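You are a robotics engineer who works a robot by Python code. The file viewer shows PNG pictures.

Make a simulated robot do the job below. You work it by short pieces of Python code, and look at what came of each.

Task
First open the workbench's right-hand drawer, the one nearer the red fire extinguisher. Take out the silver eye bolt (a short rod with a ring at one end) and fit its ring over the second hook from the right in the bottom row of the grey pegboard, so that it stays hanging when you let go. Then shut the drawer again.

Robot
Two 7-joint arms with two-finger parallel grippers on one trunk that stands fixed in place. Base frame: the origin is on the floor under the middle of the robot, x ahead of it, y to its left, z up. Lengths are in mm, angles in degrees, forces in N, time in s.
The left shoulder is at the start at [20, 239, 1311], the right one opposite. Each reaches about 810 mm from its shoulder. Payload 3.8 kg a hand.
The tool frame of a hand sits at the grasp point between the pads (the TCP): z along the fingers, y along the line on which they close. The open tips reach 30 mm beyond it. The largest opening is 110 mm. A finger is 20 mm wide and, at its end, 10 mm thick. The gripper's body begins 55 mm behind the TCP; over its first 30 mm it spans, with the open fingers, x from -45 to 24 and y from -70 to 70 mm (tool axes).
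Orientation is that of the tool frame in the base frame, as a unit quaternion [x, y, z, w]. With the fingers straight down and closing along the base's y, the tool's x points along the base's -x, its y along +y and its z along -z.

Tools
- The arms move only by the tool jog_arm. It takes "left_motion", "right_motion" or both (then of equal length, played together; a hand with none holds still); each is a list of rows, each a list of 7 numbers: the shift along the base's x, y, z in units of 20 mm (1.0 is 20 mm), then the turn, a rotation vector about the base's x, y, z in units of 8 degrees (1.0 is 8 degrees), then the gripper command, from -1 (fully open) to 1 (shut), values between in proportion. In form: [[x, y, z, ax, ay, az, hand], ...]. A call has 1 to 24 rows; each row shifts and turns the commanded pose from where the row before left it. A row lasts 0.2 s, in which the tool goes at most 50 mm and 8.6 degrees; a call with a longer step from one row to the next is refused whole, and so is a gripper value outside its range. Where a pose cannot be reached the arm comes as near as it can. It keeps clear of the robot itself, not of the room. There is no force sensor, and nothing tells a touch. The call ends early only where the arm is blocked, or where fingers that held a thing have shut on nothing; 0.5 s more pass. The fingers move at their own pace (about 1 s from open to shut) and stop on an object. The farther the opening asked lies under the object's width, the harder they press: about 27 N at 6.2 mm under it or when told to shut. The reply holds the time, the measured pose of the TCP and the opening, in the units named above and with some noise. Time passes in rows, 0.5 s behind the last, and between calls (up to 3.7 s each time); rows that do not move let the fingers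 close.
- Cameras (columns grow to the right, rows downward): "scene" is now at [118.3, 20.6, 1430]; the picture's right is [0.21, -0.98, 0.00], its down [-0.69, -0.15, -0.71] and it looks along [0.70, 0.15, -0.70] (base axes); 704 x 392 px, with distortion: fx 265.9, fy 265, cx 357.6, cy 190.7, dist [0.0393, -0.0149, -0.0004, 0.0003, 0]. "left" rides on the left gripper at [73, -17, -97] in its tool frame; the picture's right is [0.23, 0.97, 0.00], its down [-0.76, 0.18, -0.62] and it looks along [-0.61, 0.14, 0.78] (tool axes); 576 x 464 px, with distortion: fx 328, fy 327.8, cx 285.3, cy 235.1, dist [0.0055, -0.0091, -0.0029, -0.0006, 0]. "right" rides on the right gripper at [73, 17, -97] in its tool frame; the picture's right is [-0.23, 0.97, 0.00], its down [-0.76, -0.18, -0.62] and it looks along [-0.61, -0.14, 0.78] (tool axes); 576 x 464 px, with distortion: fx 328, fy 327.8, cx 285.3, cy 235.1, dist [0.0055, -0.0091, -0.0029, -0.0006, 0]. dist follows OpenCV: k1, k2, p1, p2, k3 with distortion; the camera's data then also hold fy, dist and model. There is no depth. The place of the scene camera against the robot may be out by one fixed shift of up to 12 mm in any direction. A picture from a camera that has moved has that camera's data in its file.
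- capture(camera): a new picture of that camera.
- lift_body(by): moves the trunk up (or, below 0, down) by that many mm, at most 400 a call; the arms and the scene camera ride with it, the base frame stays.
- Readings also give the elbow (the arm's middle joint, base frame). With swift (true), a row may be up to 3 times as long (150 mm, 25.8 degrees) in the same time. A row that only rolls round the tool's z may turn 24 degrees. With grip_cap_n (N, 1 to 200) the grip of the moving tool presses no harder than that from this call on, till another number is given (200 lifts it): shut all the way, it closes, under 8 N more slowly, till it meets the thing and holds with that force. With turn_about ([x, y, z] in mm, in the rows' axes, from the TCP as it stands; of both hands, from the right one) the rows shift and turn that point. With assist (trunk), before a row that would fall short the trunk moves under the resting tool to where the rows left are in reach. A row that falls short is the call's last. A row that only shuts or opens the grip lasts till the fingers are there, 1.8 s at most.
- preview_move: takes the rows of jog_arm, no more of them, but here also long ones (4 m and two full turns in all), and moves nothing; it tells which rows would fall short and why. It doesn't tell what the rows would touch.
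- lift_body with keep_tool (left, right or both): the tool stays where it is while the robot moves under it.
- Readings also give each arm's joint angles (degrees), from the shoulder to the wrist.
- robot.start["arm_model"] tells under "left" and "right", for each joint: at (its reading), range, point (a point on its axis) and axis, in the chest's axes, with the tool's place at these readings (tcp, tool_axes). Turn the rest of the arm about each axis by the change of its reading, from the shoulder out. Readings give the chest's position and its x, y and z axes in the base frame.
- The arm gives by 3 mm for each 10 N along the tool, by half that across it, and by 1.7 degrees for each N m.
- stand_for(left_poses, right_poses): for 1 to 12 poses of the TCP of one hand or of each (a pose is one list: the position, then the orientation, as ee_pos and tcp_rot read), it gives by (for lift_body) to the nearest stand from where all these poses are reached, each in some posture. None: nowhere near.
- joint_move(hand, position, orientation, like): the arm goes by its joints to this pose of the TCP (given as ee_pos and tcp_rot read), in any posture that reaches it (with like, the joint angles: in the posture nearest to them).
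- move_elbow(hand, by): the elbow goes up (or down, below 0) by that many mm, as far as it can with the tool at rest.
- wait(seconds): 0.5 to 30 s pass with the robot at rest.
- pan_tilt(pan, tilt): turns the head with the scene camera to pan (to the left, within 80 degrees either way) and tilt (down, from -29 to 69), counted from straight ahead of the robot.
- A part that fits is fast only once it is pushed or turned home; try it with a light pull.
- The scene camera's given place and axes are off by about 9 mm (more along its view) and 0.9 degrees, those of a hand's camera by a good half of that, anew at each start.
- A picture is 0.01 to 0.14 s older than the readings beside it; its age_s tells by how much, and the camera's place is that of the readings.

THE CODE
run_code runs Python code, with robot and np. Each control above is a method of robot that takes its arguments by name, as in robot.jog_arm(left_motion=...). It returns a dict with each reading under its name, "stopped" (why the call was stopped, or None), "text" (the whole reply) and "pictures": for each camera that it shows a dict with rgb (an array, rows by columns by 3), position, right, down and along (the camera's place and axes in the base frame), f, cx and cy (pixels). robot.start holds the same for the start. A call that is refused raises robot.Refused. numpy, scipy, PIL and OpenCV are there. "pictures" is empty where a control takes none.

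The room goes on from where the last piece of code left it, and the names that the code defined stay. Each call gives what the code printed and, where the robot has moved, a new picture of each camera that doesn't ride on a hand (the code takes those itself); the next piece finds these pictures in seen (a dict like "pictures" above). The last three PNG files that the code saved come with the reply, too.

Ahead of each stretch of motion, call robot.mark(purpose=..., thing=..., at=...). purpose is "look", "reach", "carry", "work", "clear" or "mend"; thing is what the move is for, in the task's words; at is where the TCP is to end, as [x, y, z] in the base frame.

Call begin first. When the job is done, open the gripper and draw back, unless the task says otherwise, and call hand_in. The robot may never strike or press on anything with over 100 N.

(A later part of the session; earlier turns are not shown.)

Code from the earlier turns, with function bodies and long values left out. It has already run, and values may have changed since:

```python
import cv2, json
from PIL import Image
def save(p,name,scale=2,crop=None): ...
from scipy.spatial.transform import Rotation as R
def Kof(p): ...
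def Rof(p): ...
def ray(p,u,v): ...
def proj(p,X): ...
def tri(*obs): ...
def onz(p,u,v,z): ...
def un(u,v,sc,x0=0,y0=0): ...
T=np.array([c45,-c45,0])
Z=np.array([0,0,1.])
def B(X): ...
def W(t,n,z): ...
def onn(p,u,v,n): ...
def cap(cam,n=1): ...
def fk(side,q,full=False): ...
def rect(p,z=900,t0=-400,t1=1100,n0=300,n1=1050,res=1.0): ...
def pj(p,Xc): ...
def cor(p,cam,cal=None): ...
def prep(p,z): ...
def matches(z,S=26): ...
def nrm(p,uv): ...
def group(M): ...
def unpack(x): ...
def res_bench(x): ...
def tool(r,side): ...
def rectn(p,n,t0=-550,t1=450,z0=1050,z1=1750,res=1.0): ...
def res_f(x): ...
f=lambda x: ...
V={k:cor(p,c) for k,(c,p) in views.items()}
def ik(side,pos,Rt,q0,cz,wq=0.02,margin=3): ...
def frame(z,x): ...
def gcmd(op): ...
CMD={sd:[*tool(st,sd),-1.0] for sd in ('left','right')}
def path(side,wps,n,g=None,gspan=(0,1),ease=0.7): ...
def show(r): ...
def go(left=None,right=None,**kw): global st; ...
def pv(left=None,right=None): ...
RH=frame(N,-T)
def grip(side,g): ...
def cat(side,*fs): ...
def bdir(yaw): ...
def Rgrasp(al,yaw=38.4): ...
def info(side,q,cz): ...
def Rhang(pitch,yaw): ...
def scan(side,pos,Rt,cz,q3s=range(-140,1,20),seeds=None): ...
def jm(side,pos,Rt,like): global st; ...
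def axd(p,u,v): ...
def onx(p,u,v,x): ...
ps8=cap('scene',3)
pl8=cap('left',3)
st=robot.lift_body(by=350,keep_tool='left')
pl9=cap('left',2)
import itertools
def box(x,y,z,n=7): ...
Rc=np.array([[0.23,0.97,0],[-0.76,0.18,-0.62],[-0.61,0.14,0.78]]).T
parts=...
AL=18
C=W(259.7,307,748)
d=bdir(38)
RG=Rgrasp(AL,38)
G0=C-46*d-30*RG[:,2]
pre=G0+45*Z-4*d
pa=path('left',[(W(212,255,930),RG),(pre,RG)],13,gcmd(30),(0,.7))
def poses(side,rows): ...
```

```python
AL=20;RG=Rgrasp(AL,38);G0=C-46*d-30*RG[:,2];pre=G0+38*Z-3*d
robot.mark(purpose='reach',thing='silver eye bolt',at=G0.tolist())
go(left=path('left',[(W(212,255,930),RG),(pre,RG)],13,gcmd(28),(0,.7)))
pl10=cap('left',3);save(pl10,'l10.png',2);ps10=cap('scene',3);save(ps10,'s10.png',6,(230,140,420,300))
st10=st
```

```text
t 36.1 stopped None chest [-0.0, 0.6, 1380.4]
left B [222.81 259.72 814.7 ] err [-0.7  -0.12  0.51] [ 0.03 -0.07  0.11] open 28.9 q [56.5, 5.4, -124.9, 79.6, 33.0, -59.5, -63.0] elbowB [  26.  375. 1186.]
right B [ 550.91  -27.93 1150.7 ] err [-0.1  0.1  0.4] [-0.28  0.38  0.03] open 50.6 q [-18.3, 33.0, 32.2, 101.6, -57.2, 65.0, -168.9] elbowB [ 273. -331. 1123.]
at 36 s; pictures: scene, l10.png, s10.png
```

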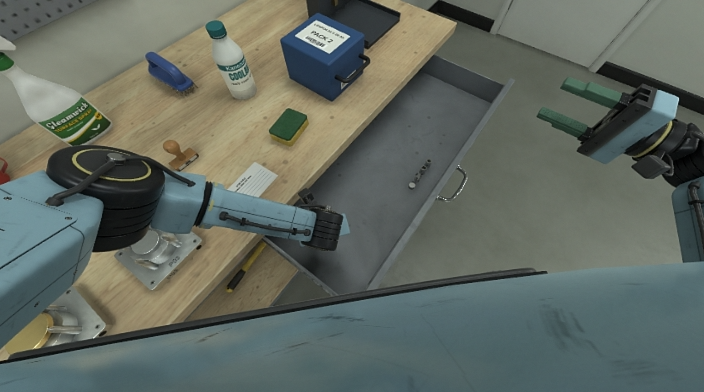

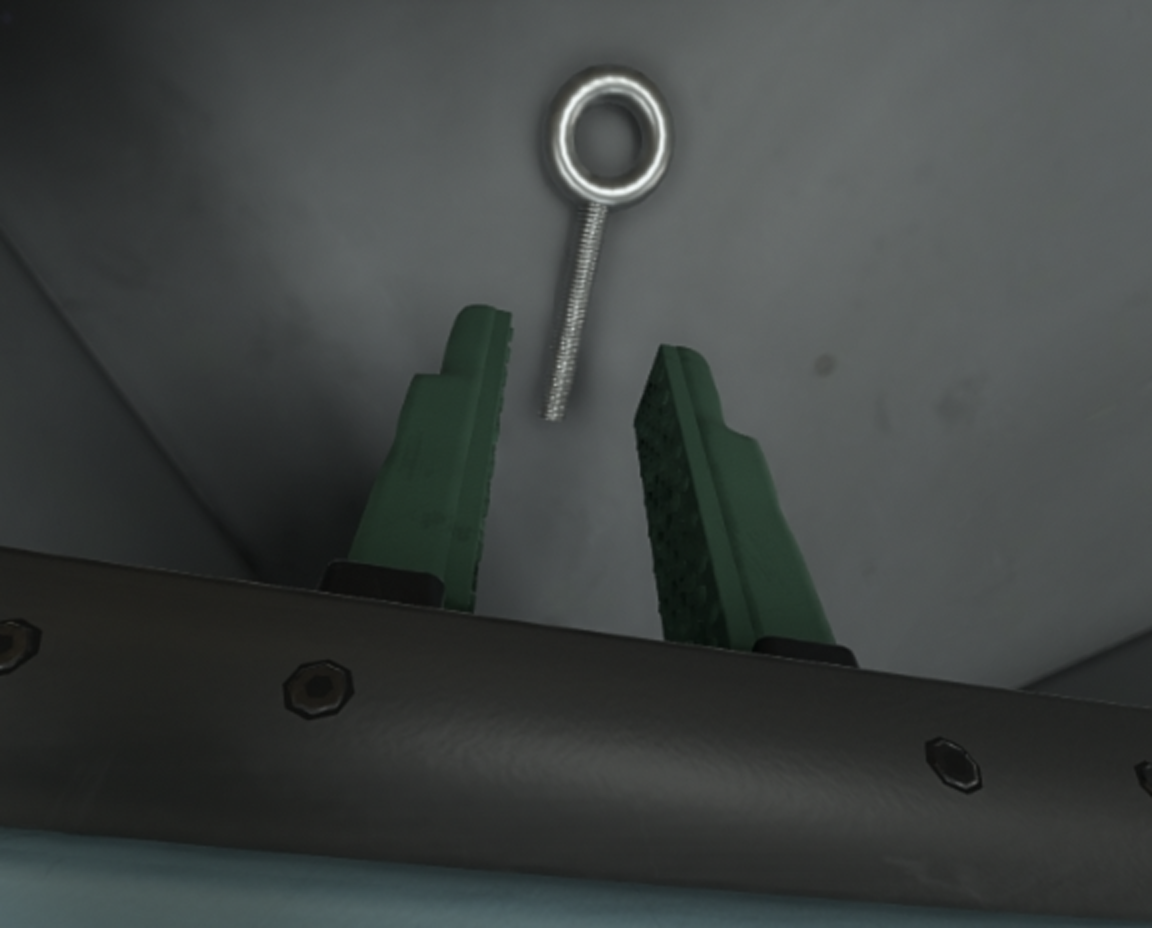

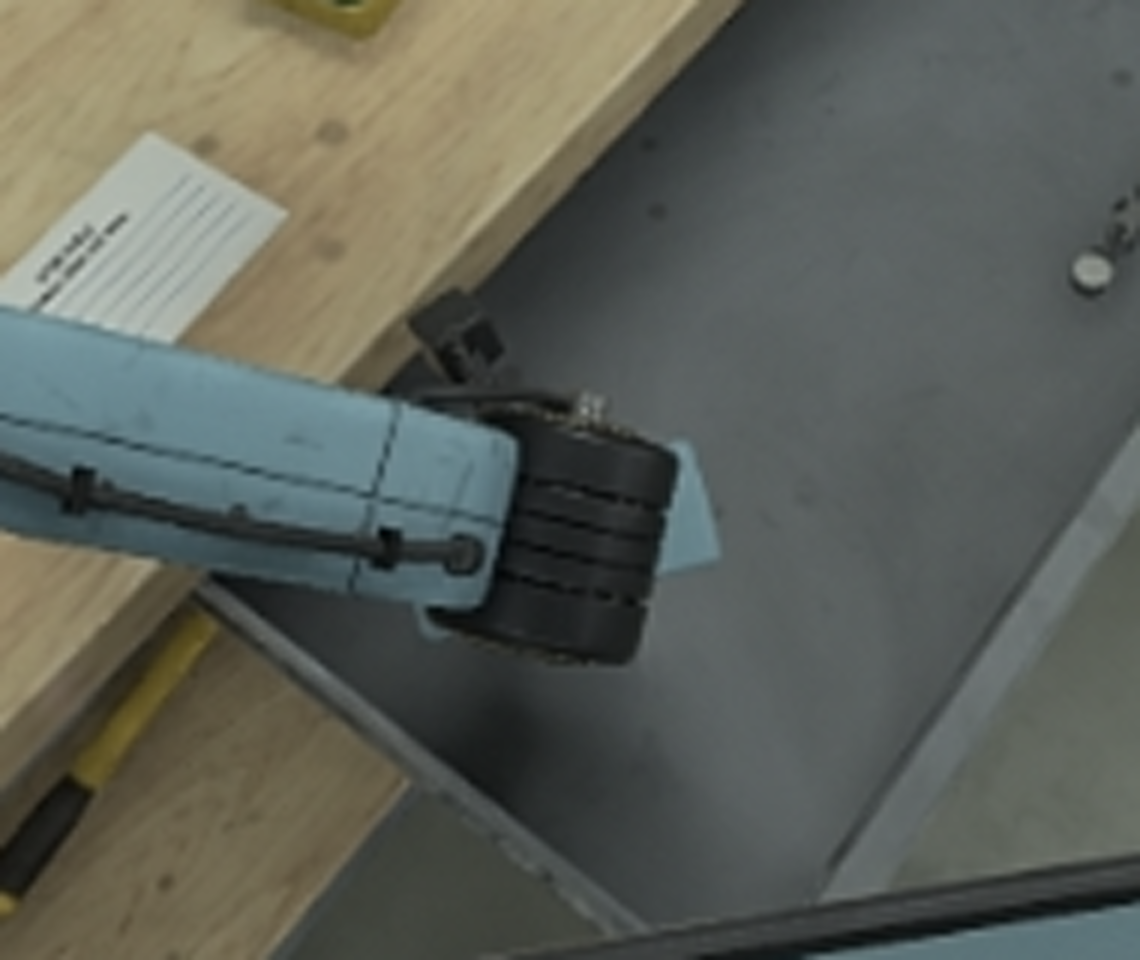

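```python
v10=cor(pl10,'left');v=cor(ps8,'scene');vl=cor(pl8,'left')
o,Rt=tool(st10,'left')
for nm,a,b,c in [('ring',(751,355),(644,18),(609,138)),('end',(770,438),(613,150),(552,419)),('spot',(867,383),(739,125),(825,365)),('neck',(755,372),(638,46),(595,207))]:
    X,e=tri((v,*un(*a,2.5)),(vl,*un(*b,2)),(v10,*un(*c,2)));X2,e2=tri((v,*un(*a,2.5)),(v10,*un(*c,2)));print(nm,B(X),e,B(X2),e2,(X-o)@Rt)
print('cam in tool',(v10['position']-o)@Rt)
# finger tips seen
for a in [(512,314),(662,346),(634,423)]:
    oo,dd=ray(v10,*un(*a,2));oo=(oo-o)@Rt;dd=dd@Rt;print(oo+dd*(29.5-oo[2])/dd[2])
Image.fromarray(rect(v10,749,200,300,235,335,.125)[0]).save('b10.png')
```

```text
ring [259.66 306.97 750.3 ] [0.6, 1.2, 1.7] [261.02 308.63 746.97] [0.4, 0.4] [34.18  0.09 81.06]
end [216.92 251.84 749.5 ] [0.1, 0.4, 0.3] [216.86 252.07 749.22] [0.1, 0.1] [-31.62   0.22  57.86]
spot [292.31 229.96 745.02] [0.5, 0.2, 0.6] [292.45 229.96 744.9 ] [0.5, 0.5] [-5.88 73.15 72.01]
neck [251.03 295.49 748.79] [0.2, 0.5, 0.7] [251.1  295.92 748.12] [0.4, 0.4] [20.17  0.33 77.54]
cam in tool [ 69.09 -18.58 -92.48]
[ 10.48 -16.55  29.5 ]
[10.38 14.86 29.5 ]
[-9.4  14.67 29.5 ]
at 36 s; pictures: b10.png
```

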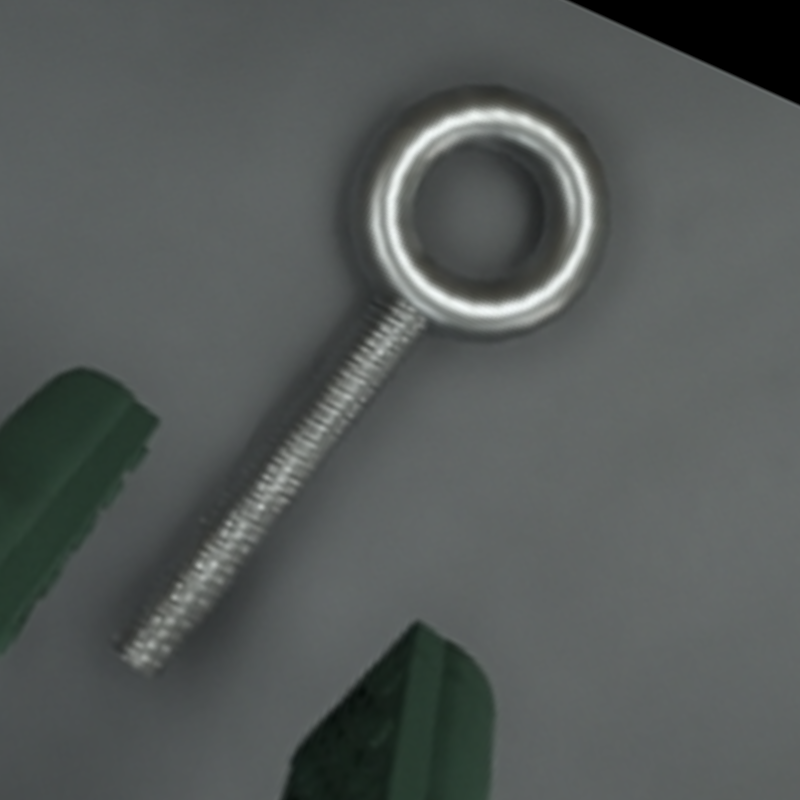

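```python
C=W(260.4,307.7,747.8);G0=C-46*d-30*RG[:,2]
pa=cat('left',lambda:path('left',[(G0,RG)],6,ease=1.),lambda:grip('left',1))
go(left=pa)
pl11=cap('left',3);save(pl11,'l11.png',2);st11=st
```

```text
t 38.2 stopped None chest [-0.4, 0.9, 1379.9]
left B [227.55 260.78 778.7 ] err [-0.57 -3.09  2.71] [-0.07  0.03 -0.03] open 6.4 q [51.0, 2.9, -124.0, 68.8, 31.7, -54.3, -66.3] elbowB [  23.  348. 1165.]
right B [ 550.84  -28.28 1150.7 ] err [-0.4 -0.1  0.4] [-0.28  0.38  0.03] open 50.6 q [-18.3, 33.0, 32.2, 101.5, -57.2, 65.0, -169.0] elbowB [ 275. -327. 1124.]
at 38 s; pictures: scene, l11.png
```

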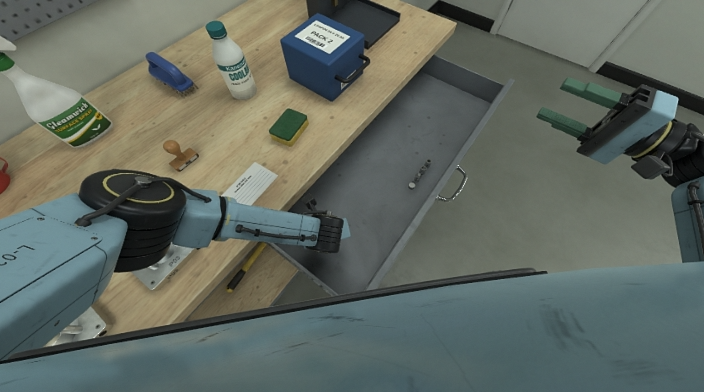

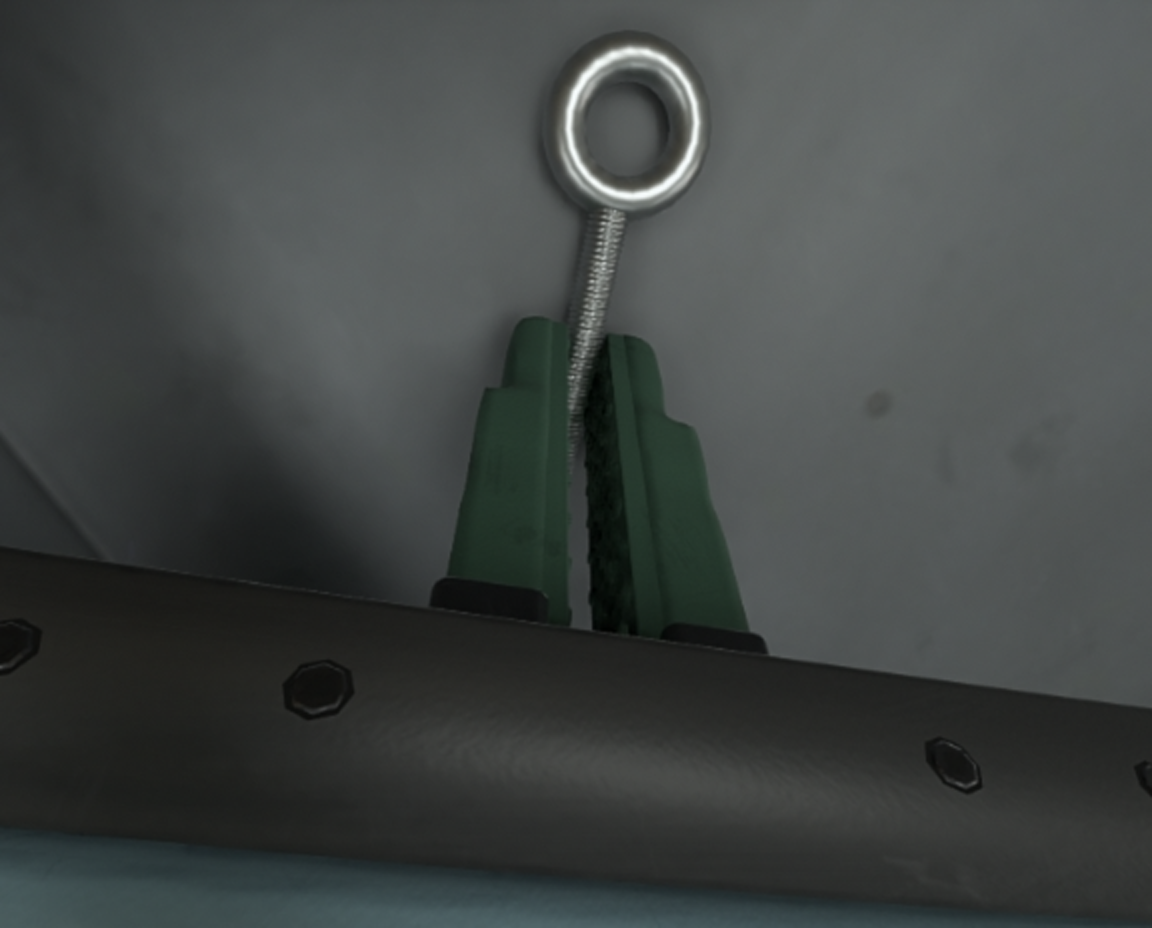

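```python
ps11=cap('scene',4);save(ps11,'s11.png',10,(270,170,380,270));pr11=cap('right',2)
v11=cor(pl11,'left');o,Rt=tool(st11,'left');print((v11['position']-o)@Rt)
def hp(im):
    g=im.astype(np.float32).mean(2);return cv2.GaussianBlur(g,(0,0),2.5)-cv2.GaussianBlur(g,(0,0),14)
for z in np.arange(741,751.1,1):
    I=[hp(rect(p,z,272,325,195,245,.33)[0])[15:-15,15:-15].ravel() for p in (v,vl,v10,v11)]
    c=np.corrcoef(I);print(z,np.round([c[0,1],c[0,2],c[0,3],c[1,2],c[1,3],c[2,3]],3).tolist())
for z in (747,749,751):
    print(z,B(onz(v11,*un(627,124,2),z)),B(onz(v10,*un(609,136,2),z)))
Image.fromarray(np.hstack([rect(p,749,200,300,235,335,.125)[0] for p in (v10,v11)])).save('b11.png')
vs=cor(ps11,'scene')
Image.fromarray(rect(vs,900,130,330,200,400,.25)[0]).save('b12.png')
```

```text
[ 68.9  -19.33 -91.59]
741.0 [0.488, 0.432, 0.376, 0.585, 0.496, 0.958]
742.0 [0.68, 0.603, 0.571, 0.65, 0.587, 0.963]
743.0 [0.845, 0.748, 0.737, 0.714, 0.675, 0.965]
744.0 [0.941, 0.829, 0.825, 0.775, 0.76, 0.964]
745.0 [0.942, 0.829, 0.809, 0.832, 0.836, 0.961]
746.0 [0.847, 0.746, 0.693, 0.882, 0.895, 0.954]
747.0 [0.684, 0.6, 0.514, 0.923, 0.932, 0.946]
748.0 [0.486, 0.427, 0.322, 0.954, 0.945, 0.934]
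749.0 [0.296, 0.254, 0.152, 0.972, 0.931, 0.921]
750.0 [0.134, 0.107, 0.029, 0.976, 0.891, 0.904]
751.0 [0.019, 0.003, -0.041, 0.968, 0.833, 0.887]
747 [262.81 308.5  747.  ] [260.85 309.2  747.  ]
749 [262.38 308.37 749.  ] [260.49 309.06 749.  ]
751 [261.96 308.24 751.  ] [260.13 308.93 751.  ]
at 38 s; pictures: s11.png, b11.png, b12.png
```

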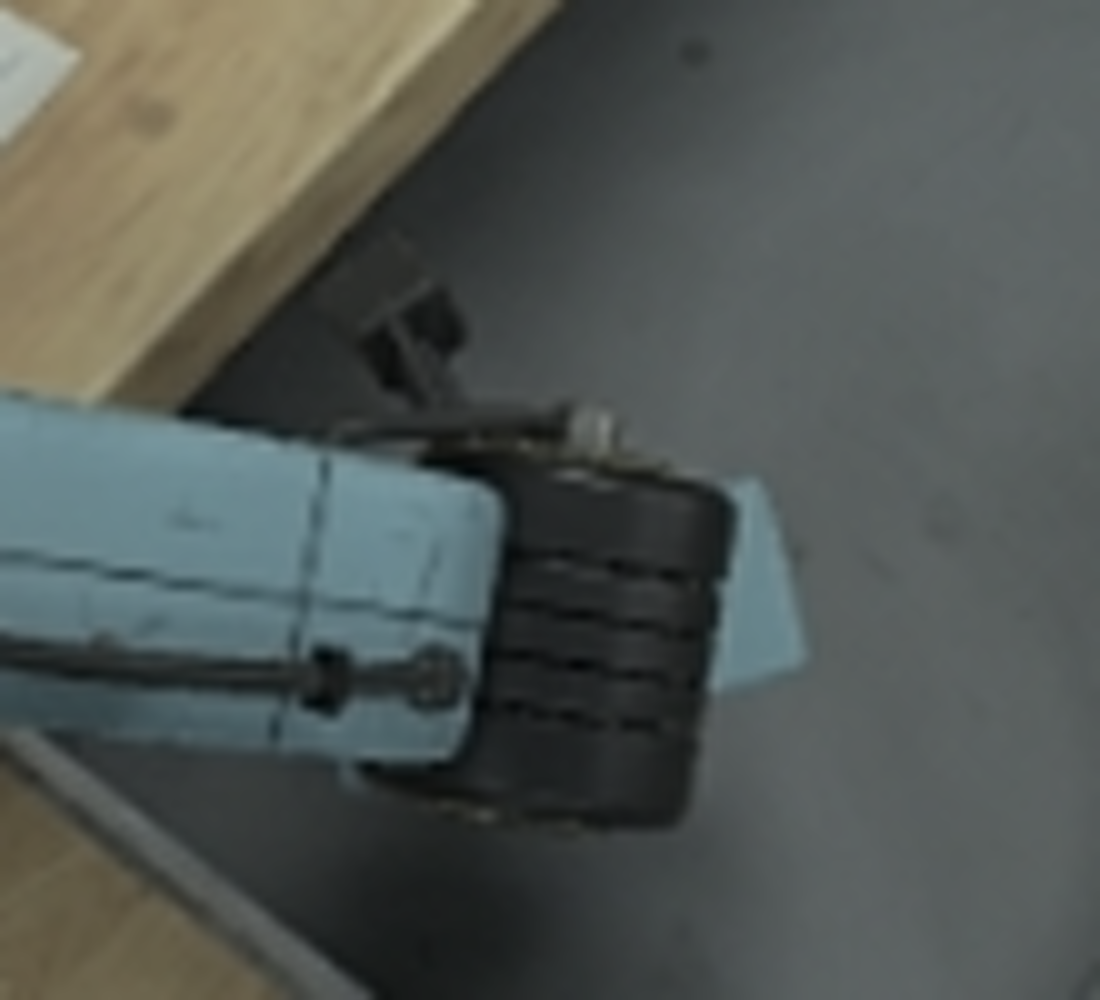

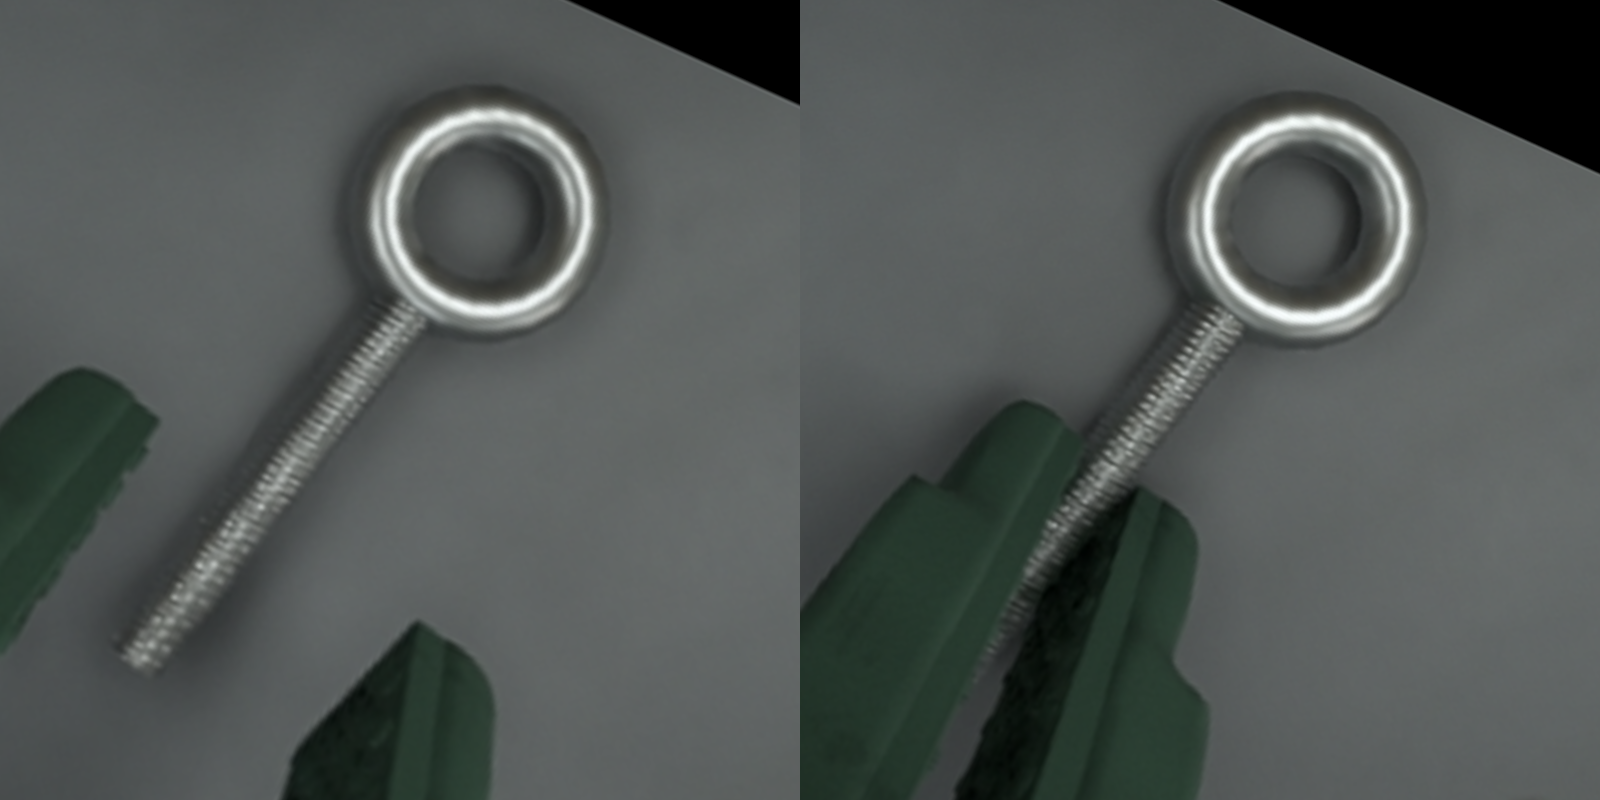

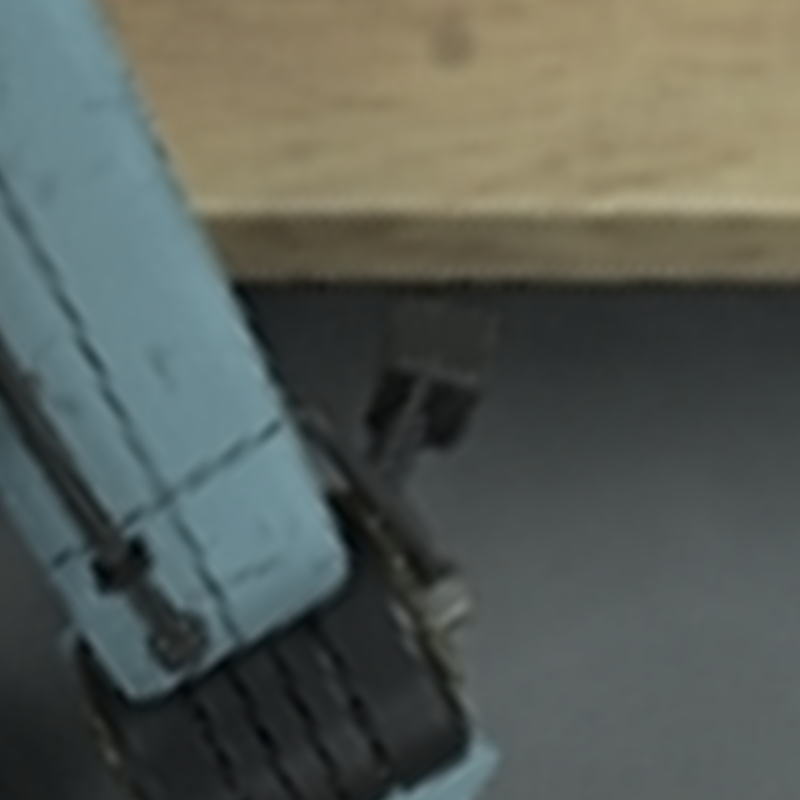

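```python
robot.mark(purpose='carry',thing='silver eye bolt',at=W(52,945,1355).tolist())
go(left=path('left',[(G0+35*Z-3*d,RG)],5,ease=1.))
pl12=cap('left',3);save(pl12,'l12.png',2);st12=st
Image.fromarray(cv2.resize(np.hstack([p['rgb'][0:260,220:400] for p in (pl11,pl12)]),None,fx=3.5,fy=3.5,interpolation=cv2.INTER_CUBIC)).save('cmp.png')
```

```text
t 39.5 stopped None chest [0.2, 0.1, 1380.9]
left B [223.66 261.28 811.3 ] err [0.01 0.38 0.31] [ 0.03 -0.07  0.11] open 6.4 q [54.8, 5.9, -123.0, 78.1, 32.0, -59.5, -65.0] elbowB [  19.  368. 1180.]
right B [ 551.05  -27.93 1150.7 ] err [0.  0.  0.4] [-0.31  0.3   0.1 ] open 50.6 q [-18.3, 33.0, 32.2, 101.5, -57.2, 65.0, -169.0] elbowB [ 272. -329. 1126.]
at 40 s; pictures: scene, l12.png, cmp.png
```

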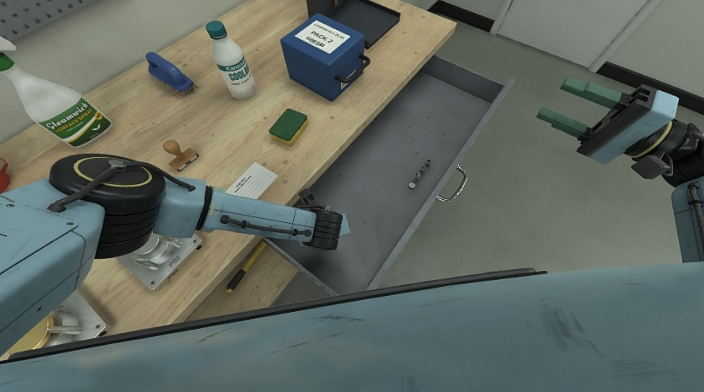

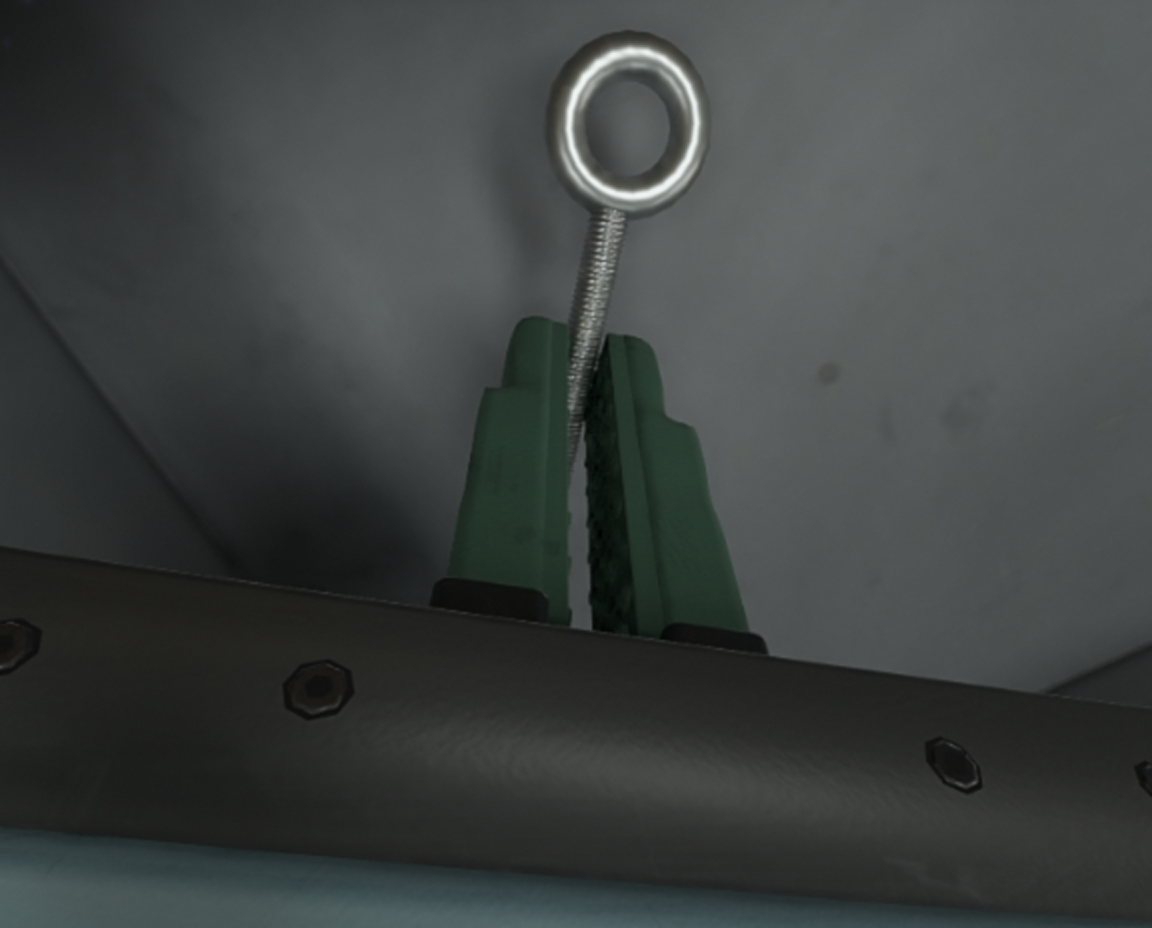

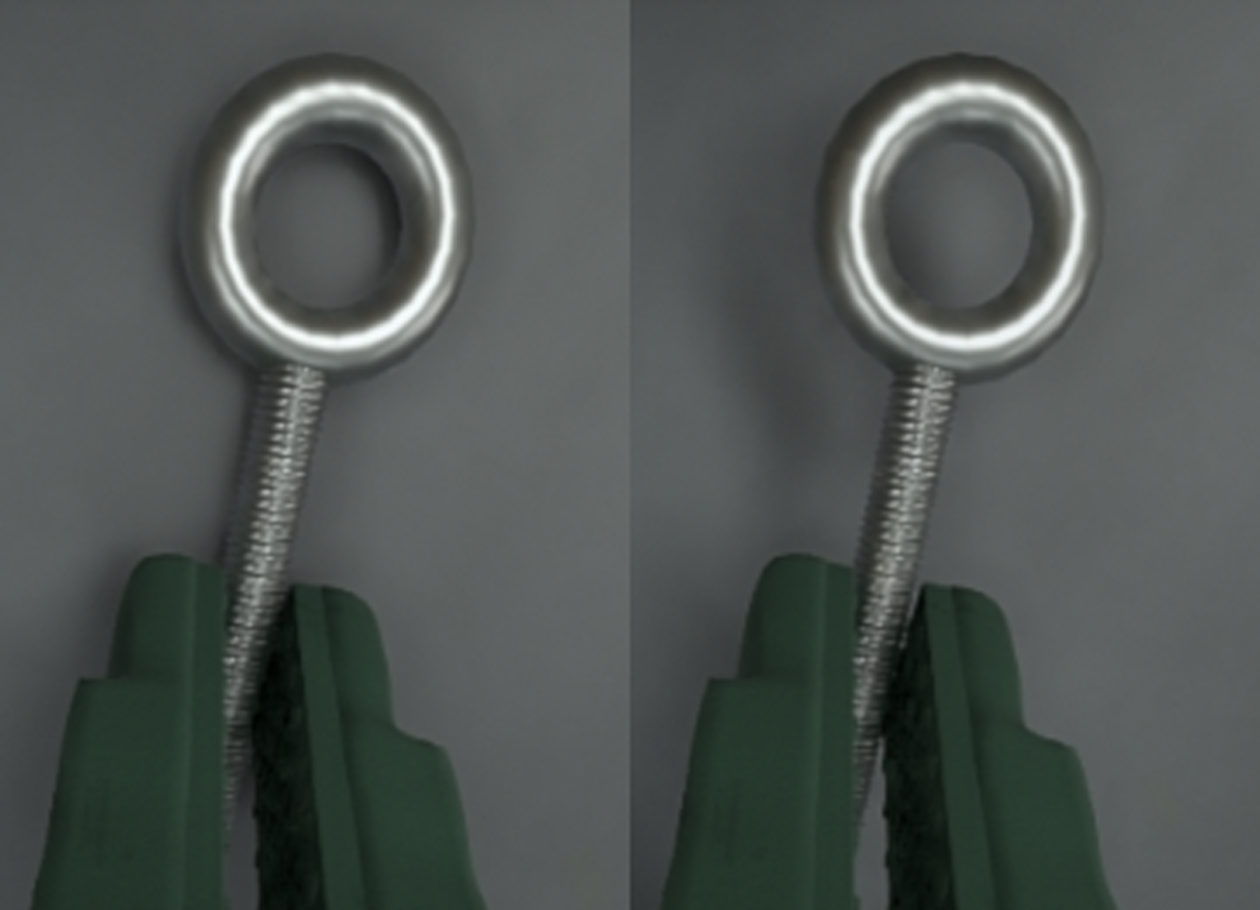

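```python
v12=cor(pl12,'left');o,Rt=tool(st12,'left')
camP=(v12['position']-o)@Rt;camR=Rt.T@Rof(v12);print(camP)
o,Rt=tool(st10,'left');camP=(camP+(v10['position']-o)@Rt)/2
Xr=onz(v11,*un(627.5,128,2),749);RING=camP+camR@((Xr-v11['position'])@Rof(v11));print('ring in tool',RING)
def vcam(p,Rm):
    q=dict(v12);q['position']=p+Rm@camP;q['right'],q['down'],q['along']=(Rm@camR).T;return q
print(B(onn(V['s1'],*un(850,220,10,260,150),1020)),B(onn(V['s1'],*un(850,297,10,260,150),985)))
HK=[W(62,1020,1400),W(62,1020,1378),W(62,975,1395)]
RA=Rhang(-2,6);PA=W(150,810,1385)
print(proj(vcam(PA,RA),HK))
pa=path('left',[(W(218,265,930),Rgrasp(24,37)),(W(200,430,1190),Rgrasp(55,28)),(PA,RA)],24);pv(left=pa)
q=st['left_joint angles']
for p,Rm in list(poses('left',pa[0]))[2::3]:
    q,e=ik('left',p,Rm,q,1380);print(B(p).round(),round(e,1),*info('left',q,1380))
RF=Rhang(10,14)
pv(left=path('left',[(W(218,265,930),Rgrasp(24,37)),(W(200,430,1190),Rgrasp(55,28)),(PA,RA),(W(62,940,1415)-RF@RING,RF),(W(62,1005,1380)-RF@RING,RF)],24))
```

```text
[ 69.11 -18.56 -92.26]
ring in tool [44.66 -0.96 47.01]
[  63.84 1020.   1398.25] [  62.71  985.   1376.76]
[[149.19  36.13]
 [149.69  67.24]
 [135.41  54.25]]
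max step 51.27161162086906 5.066523202696712
every row is in reach
[222. 262. 860.] 0.0 q [  60.    9. -122.   90.   32.  -67.  -62.] elbow [  19.  394. 1206.] wrist [ 179.  206. 1037.]
[216. 271. 965.] 0.0 q [  70.   14. -118.  110.   34.  -83.  -57.] elbow [  19.  428. 1258.] wrist [ 165.  199. 1133.]
[ 208.  342. 1096.] 0.0 q [  84.   23. -114.  126.   34.  -96.  -55.] elbow [  -9.  469. 1338.] wrist [ 143.  232. 1237.]
[ 200.  431. 1191.] 0.0 q [  96.   35. -114.  131.   31.  -97.  -61.] elbow [ -70.  495. 1399.] wrist [ 127.  293. 1299.]
[ 188.  525. 1264.] 0.0 q [ 105.   43. -115.  126.   28.  -95.  -69.] elbow [-122.  501. 1433.] wrist [ 127.  362. 1341.]
[ 172.  650. 1333.] 0.0 q [ 110.   49. -118.  111.   19.  -85.  -77.] elbow [-160.  500. 1447.] wrist [ 128.  469. 1371.]
[ 157.  759. 1373.] 0.0 q [ 109.   48. -119.   90.   11.  -73.  -77.] elbow [-154.  500. 1444.] wrist [ 129.  571. 1380.]
[ 150.  810. 1385.] 0.0 q [ 107.   46. -119.   77.    8.  -67.  -75.] elbow [-137.  501. 1439.] wrist [ 130.  621. 1378.]
max step 64.64208868162831 6.250782840287469
every row is in reach
at 40 s; pictures: scene
```

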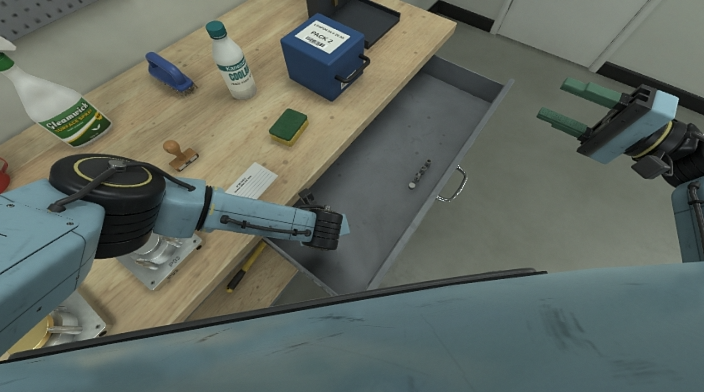

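```python
PA=W(150,820,1392);RA=Rhang(-2,6)
pa=path('left',[(W(218,265,930),Rgrasp(24,37)),(W(200,460,1175),Rgrasp(55,28)),(PA,RA)],24,ease=.6);pv(left=pa)
go(left=pa)
robot.mark(purpose='look',thing='second hook from the right in the bottom row',at=st['left_ee_pos'])
st=robot.pan_tilt(pan=38,tilt=14)
pl13=cap('left',4);save(pl13,'l13.png',2);st13=st;ps13=cap('scene',4);save(ps13,'s13.png',2.5)
```

```text
max step 49.619350905065915 4.787301839695981
every row is in reach
t 44.8 stopped None chest [-0.1, 0.0, 1380.6]
left B [ 151.53  820.88 1392.  ] err [ 1.71 -0.46  0.  ] [-0.03  0.27 -0.26] open 6.4 q [107.8, 44.7, -119.8, 73.7, 9.0, -63.7, -75.4] elbowB [-132.  501. 1442.]
right B [ 550.98  -28.   1150.7 ] err [-0.1  0.   0.4] [-0.28  0.38  0.03] open 50.6 q [-18.4, 33.1, 32.3, 101.8, -57.2, 64.9, -168.8] elbowB [ 276. -329. 1122.]
at 46 s; pictures: scene, l13.png, s13.png
```

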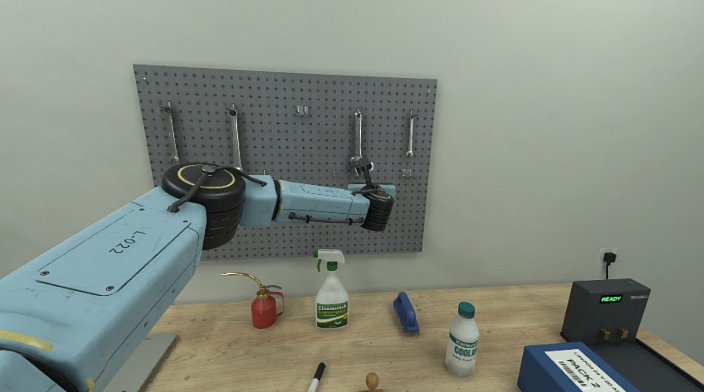

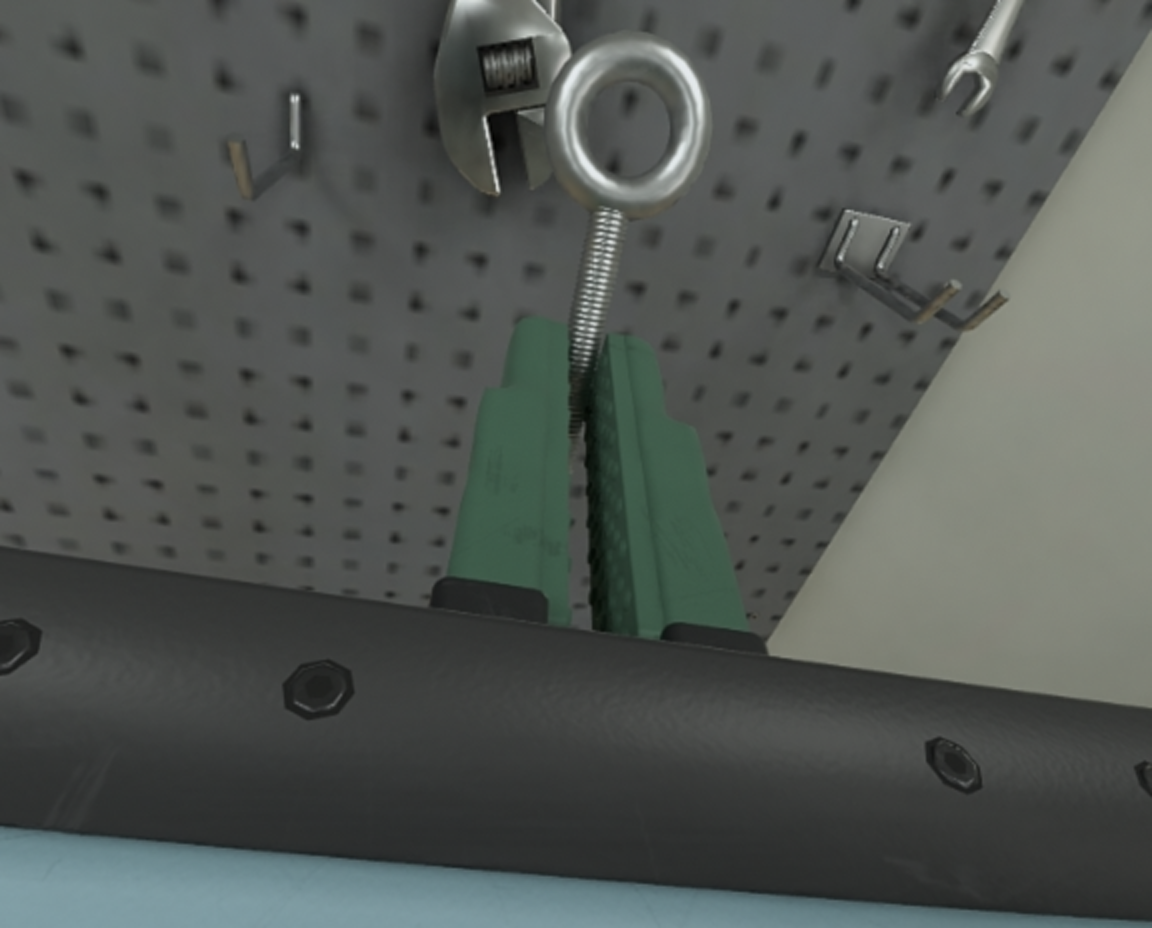

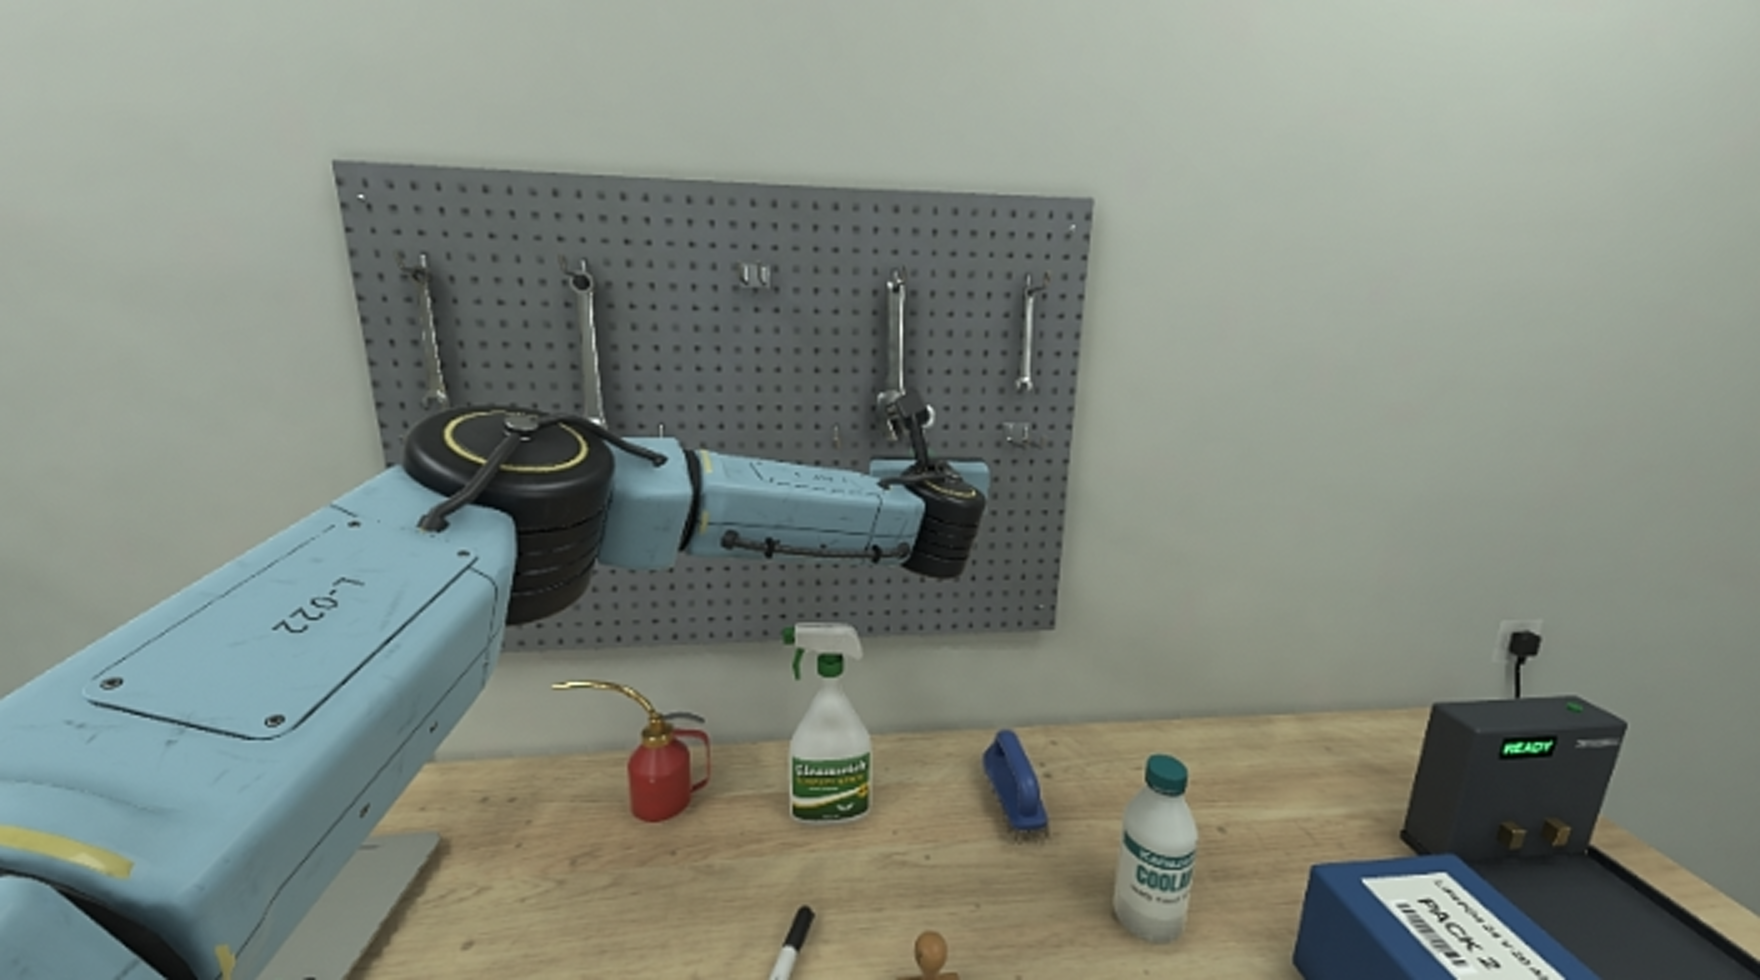

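```python
v13=cor(pl13,'left');print(B(v13['position']))
save(pl13,'l13c.png',12,(100,35,170,110))
def ont(p,u,v,t):
    o,d=ray(p,u,v); return o+d*(t-o@T)/(d@T)
for n in (1017,1020,1023):
    b=onn(v13,*un(295,152,2),n);t_=b@T
    print(B(onn(v13,*un(295,97,2),n)),B(b),B(ont(v13,*un(247,194,2),t_)),B(ont(v13,*un(236,144,2),t_)))
vs=cor(ps13,'scene')
Image.fromarray(np.vstack([rectn(p,1023,-20,420,1290,1430,.3)[0] for p in (v13,vs)])).save('rb.png')
```

```text
[ 122.58  729.6  1457.72]
[  65.21 1017.   1400.9 ] [  64.76 1017.   1381.72] [  64.76  947.55 1385.36] [  64.76  939.96 1401.04]
[  64.62 1020.   1400.31] [  64.16 1020.   1380.93] [  64.16  949.82 1384.61] [  64.16  942.15 1400.45]
[  64.02 1023.   1399.71] [  63.55 1023.   1380.13] [  63.55  952.1  1383.85] [  63.55  944.35 1399.86]
at 46 s; pictures: l13c.png, rb.png
```

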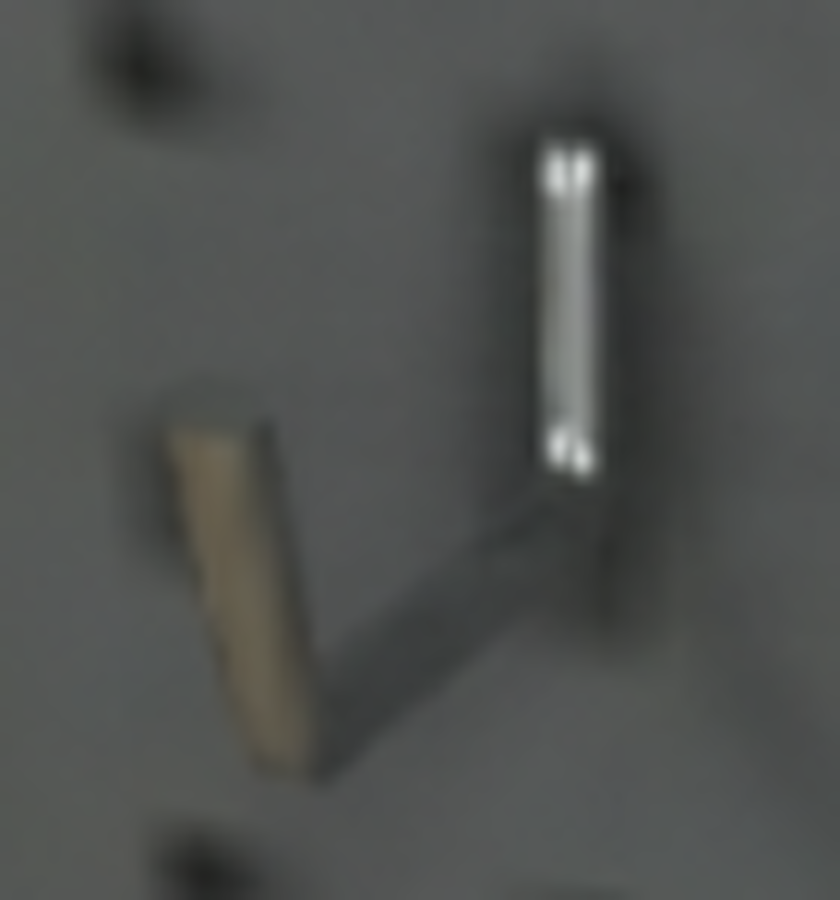

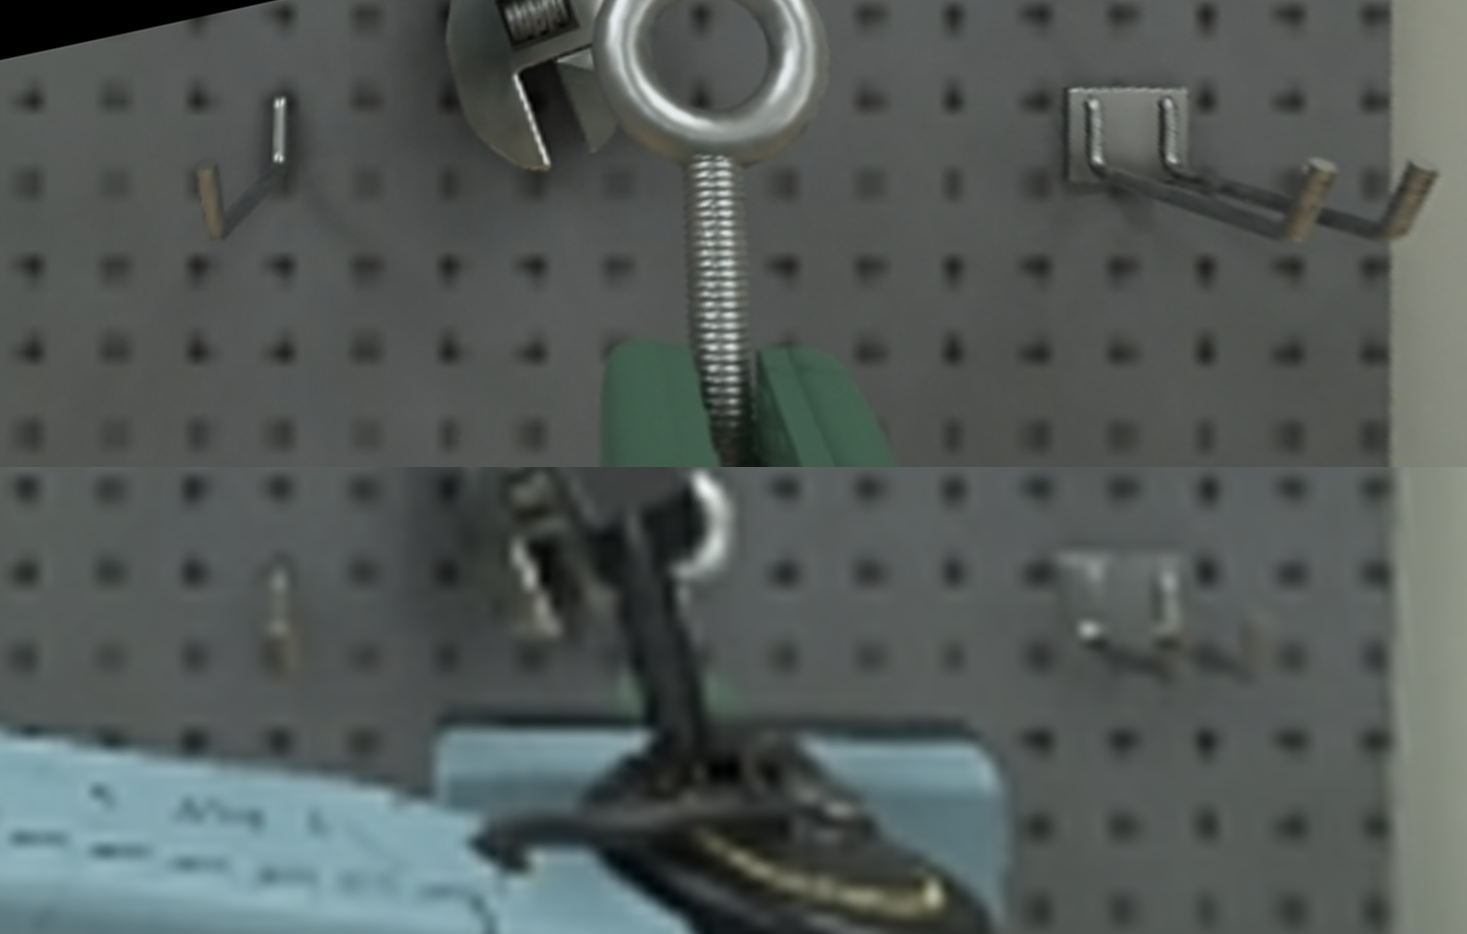

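```python
def pathring(wps,n,**kw):
    keep=CMD['left'];CMD['left']=[keep[0]+keep[1]@RING,keep[1],keep[2]]
    rows,end=path('left',wps,n,**kw);PP=[p-Rm@RING for p,Rm in poses('left',rows)]
    CMD['left']=keep;rows=np.array(rows);rows[:,:3]=np.diff(np.array([keep[0]]+PP),axis=0)/20
    return rows.tolist(),[PP[-1],end[1],end[2]]
def ringat(p):
    v=cor(p,'left');return v['position']+Rof(v)@(camR.T@(RING-camP))
RB=Rhang(26,5)
robot.mark(purpose='carry',thing='silver eye bolt',at=(W(64,972,1379)-Rhang(-12,6)@RING).tolist())
pa=pathring([(W(63.5,923,1421),RB)],10);pv(left=pa);go(left=pa)
pl14=cap('left',4);save(pl14,'l14.png',2);save(pl14,'l14c.png',7,(240,0,380,140));print(B(ringat(pl14)))
```

```text
max step 13.399960440710663 3.7088773452876738
every row is in reach
t 48.8 stopped None chest [-0.1, 0.0, 1381.1]
left B [  58.12  861.82 1401.9 ] err [-0.31  1.02  0.43] [ 0.01 -0.1  -0.04] open 6.4 q [116.9, 52.0, -117.9, 64.7, 50.9, -54.6, -112.4] elbowB [-180.  493. 1464.]
right B [ 551.05  -27.79 1150.5 ] err [0.1 0.1 0.2] [-0.07  0.03  0.1 ] open 50.6 q [-18.1, 32.7, 32.3, 101.5, -57.0, 65.2, -169.4] elbowB [ 275. -330. 1124.]
[  63.76  925.1  1420.64]
at 49 s; pictures: scene, l14.png, l14c.png
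```

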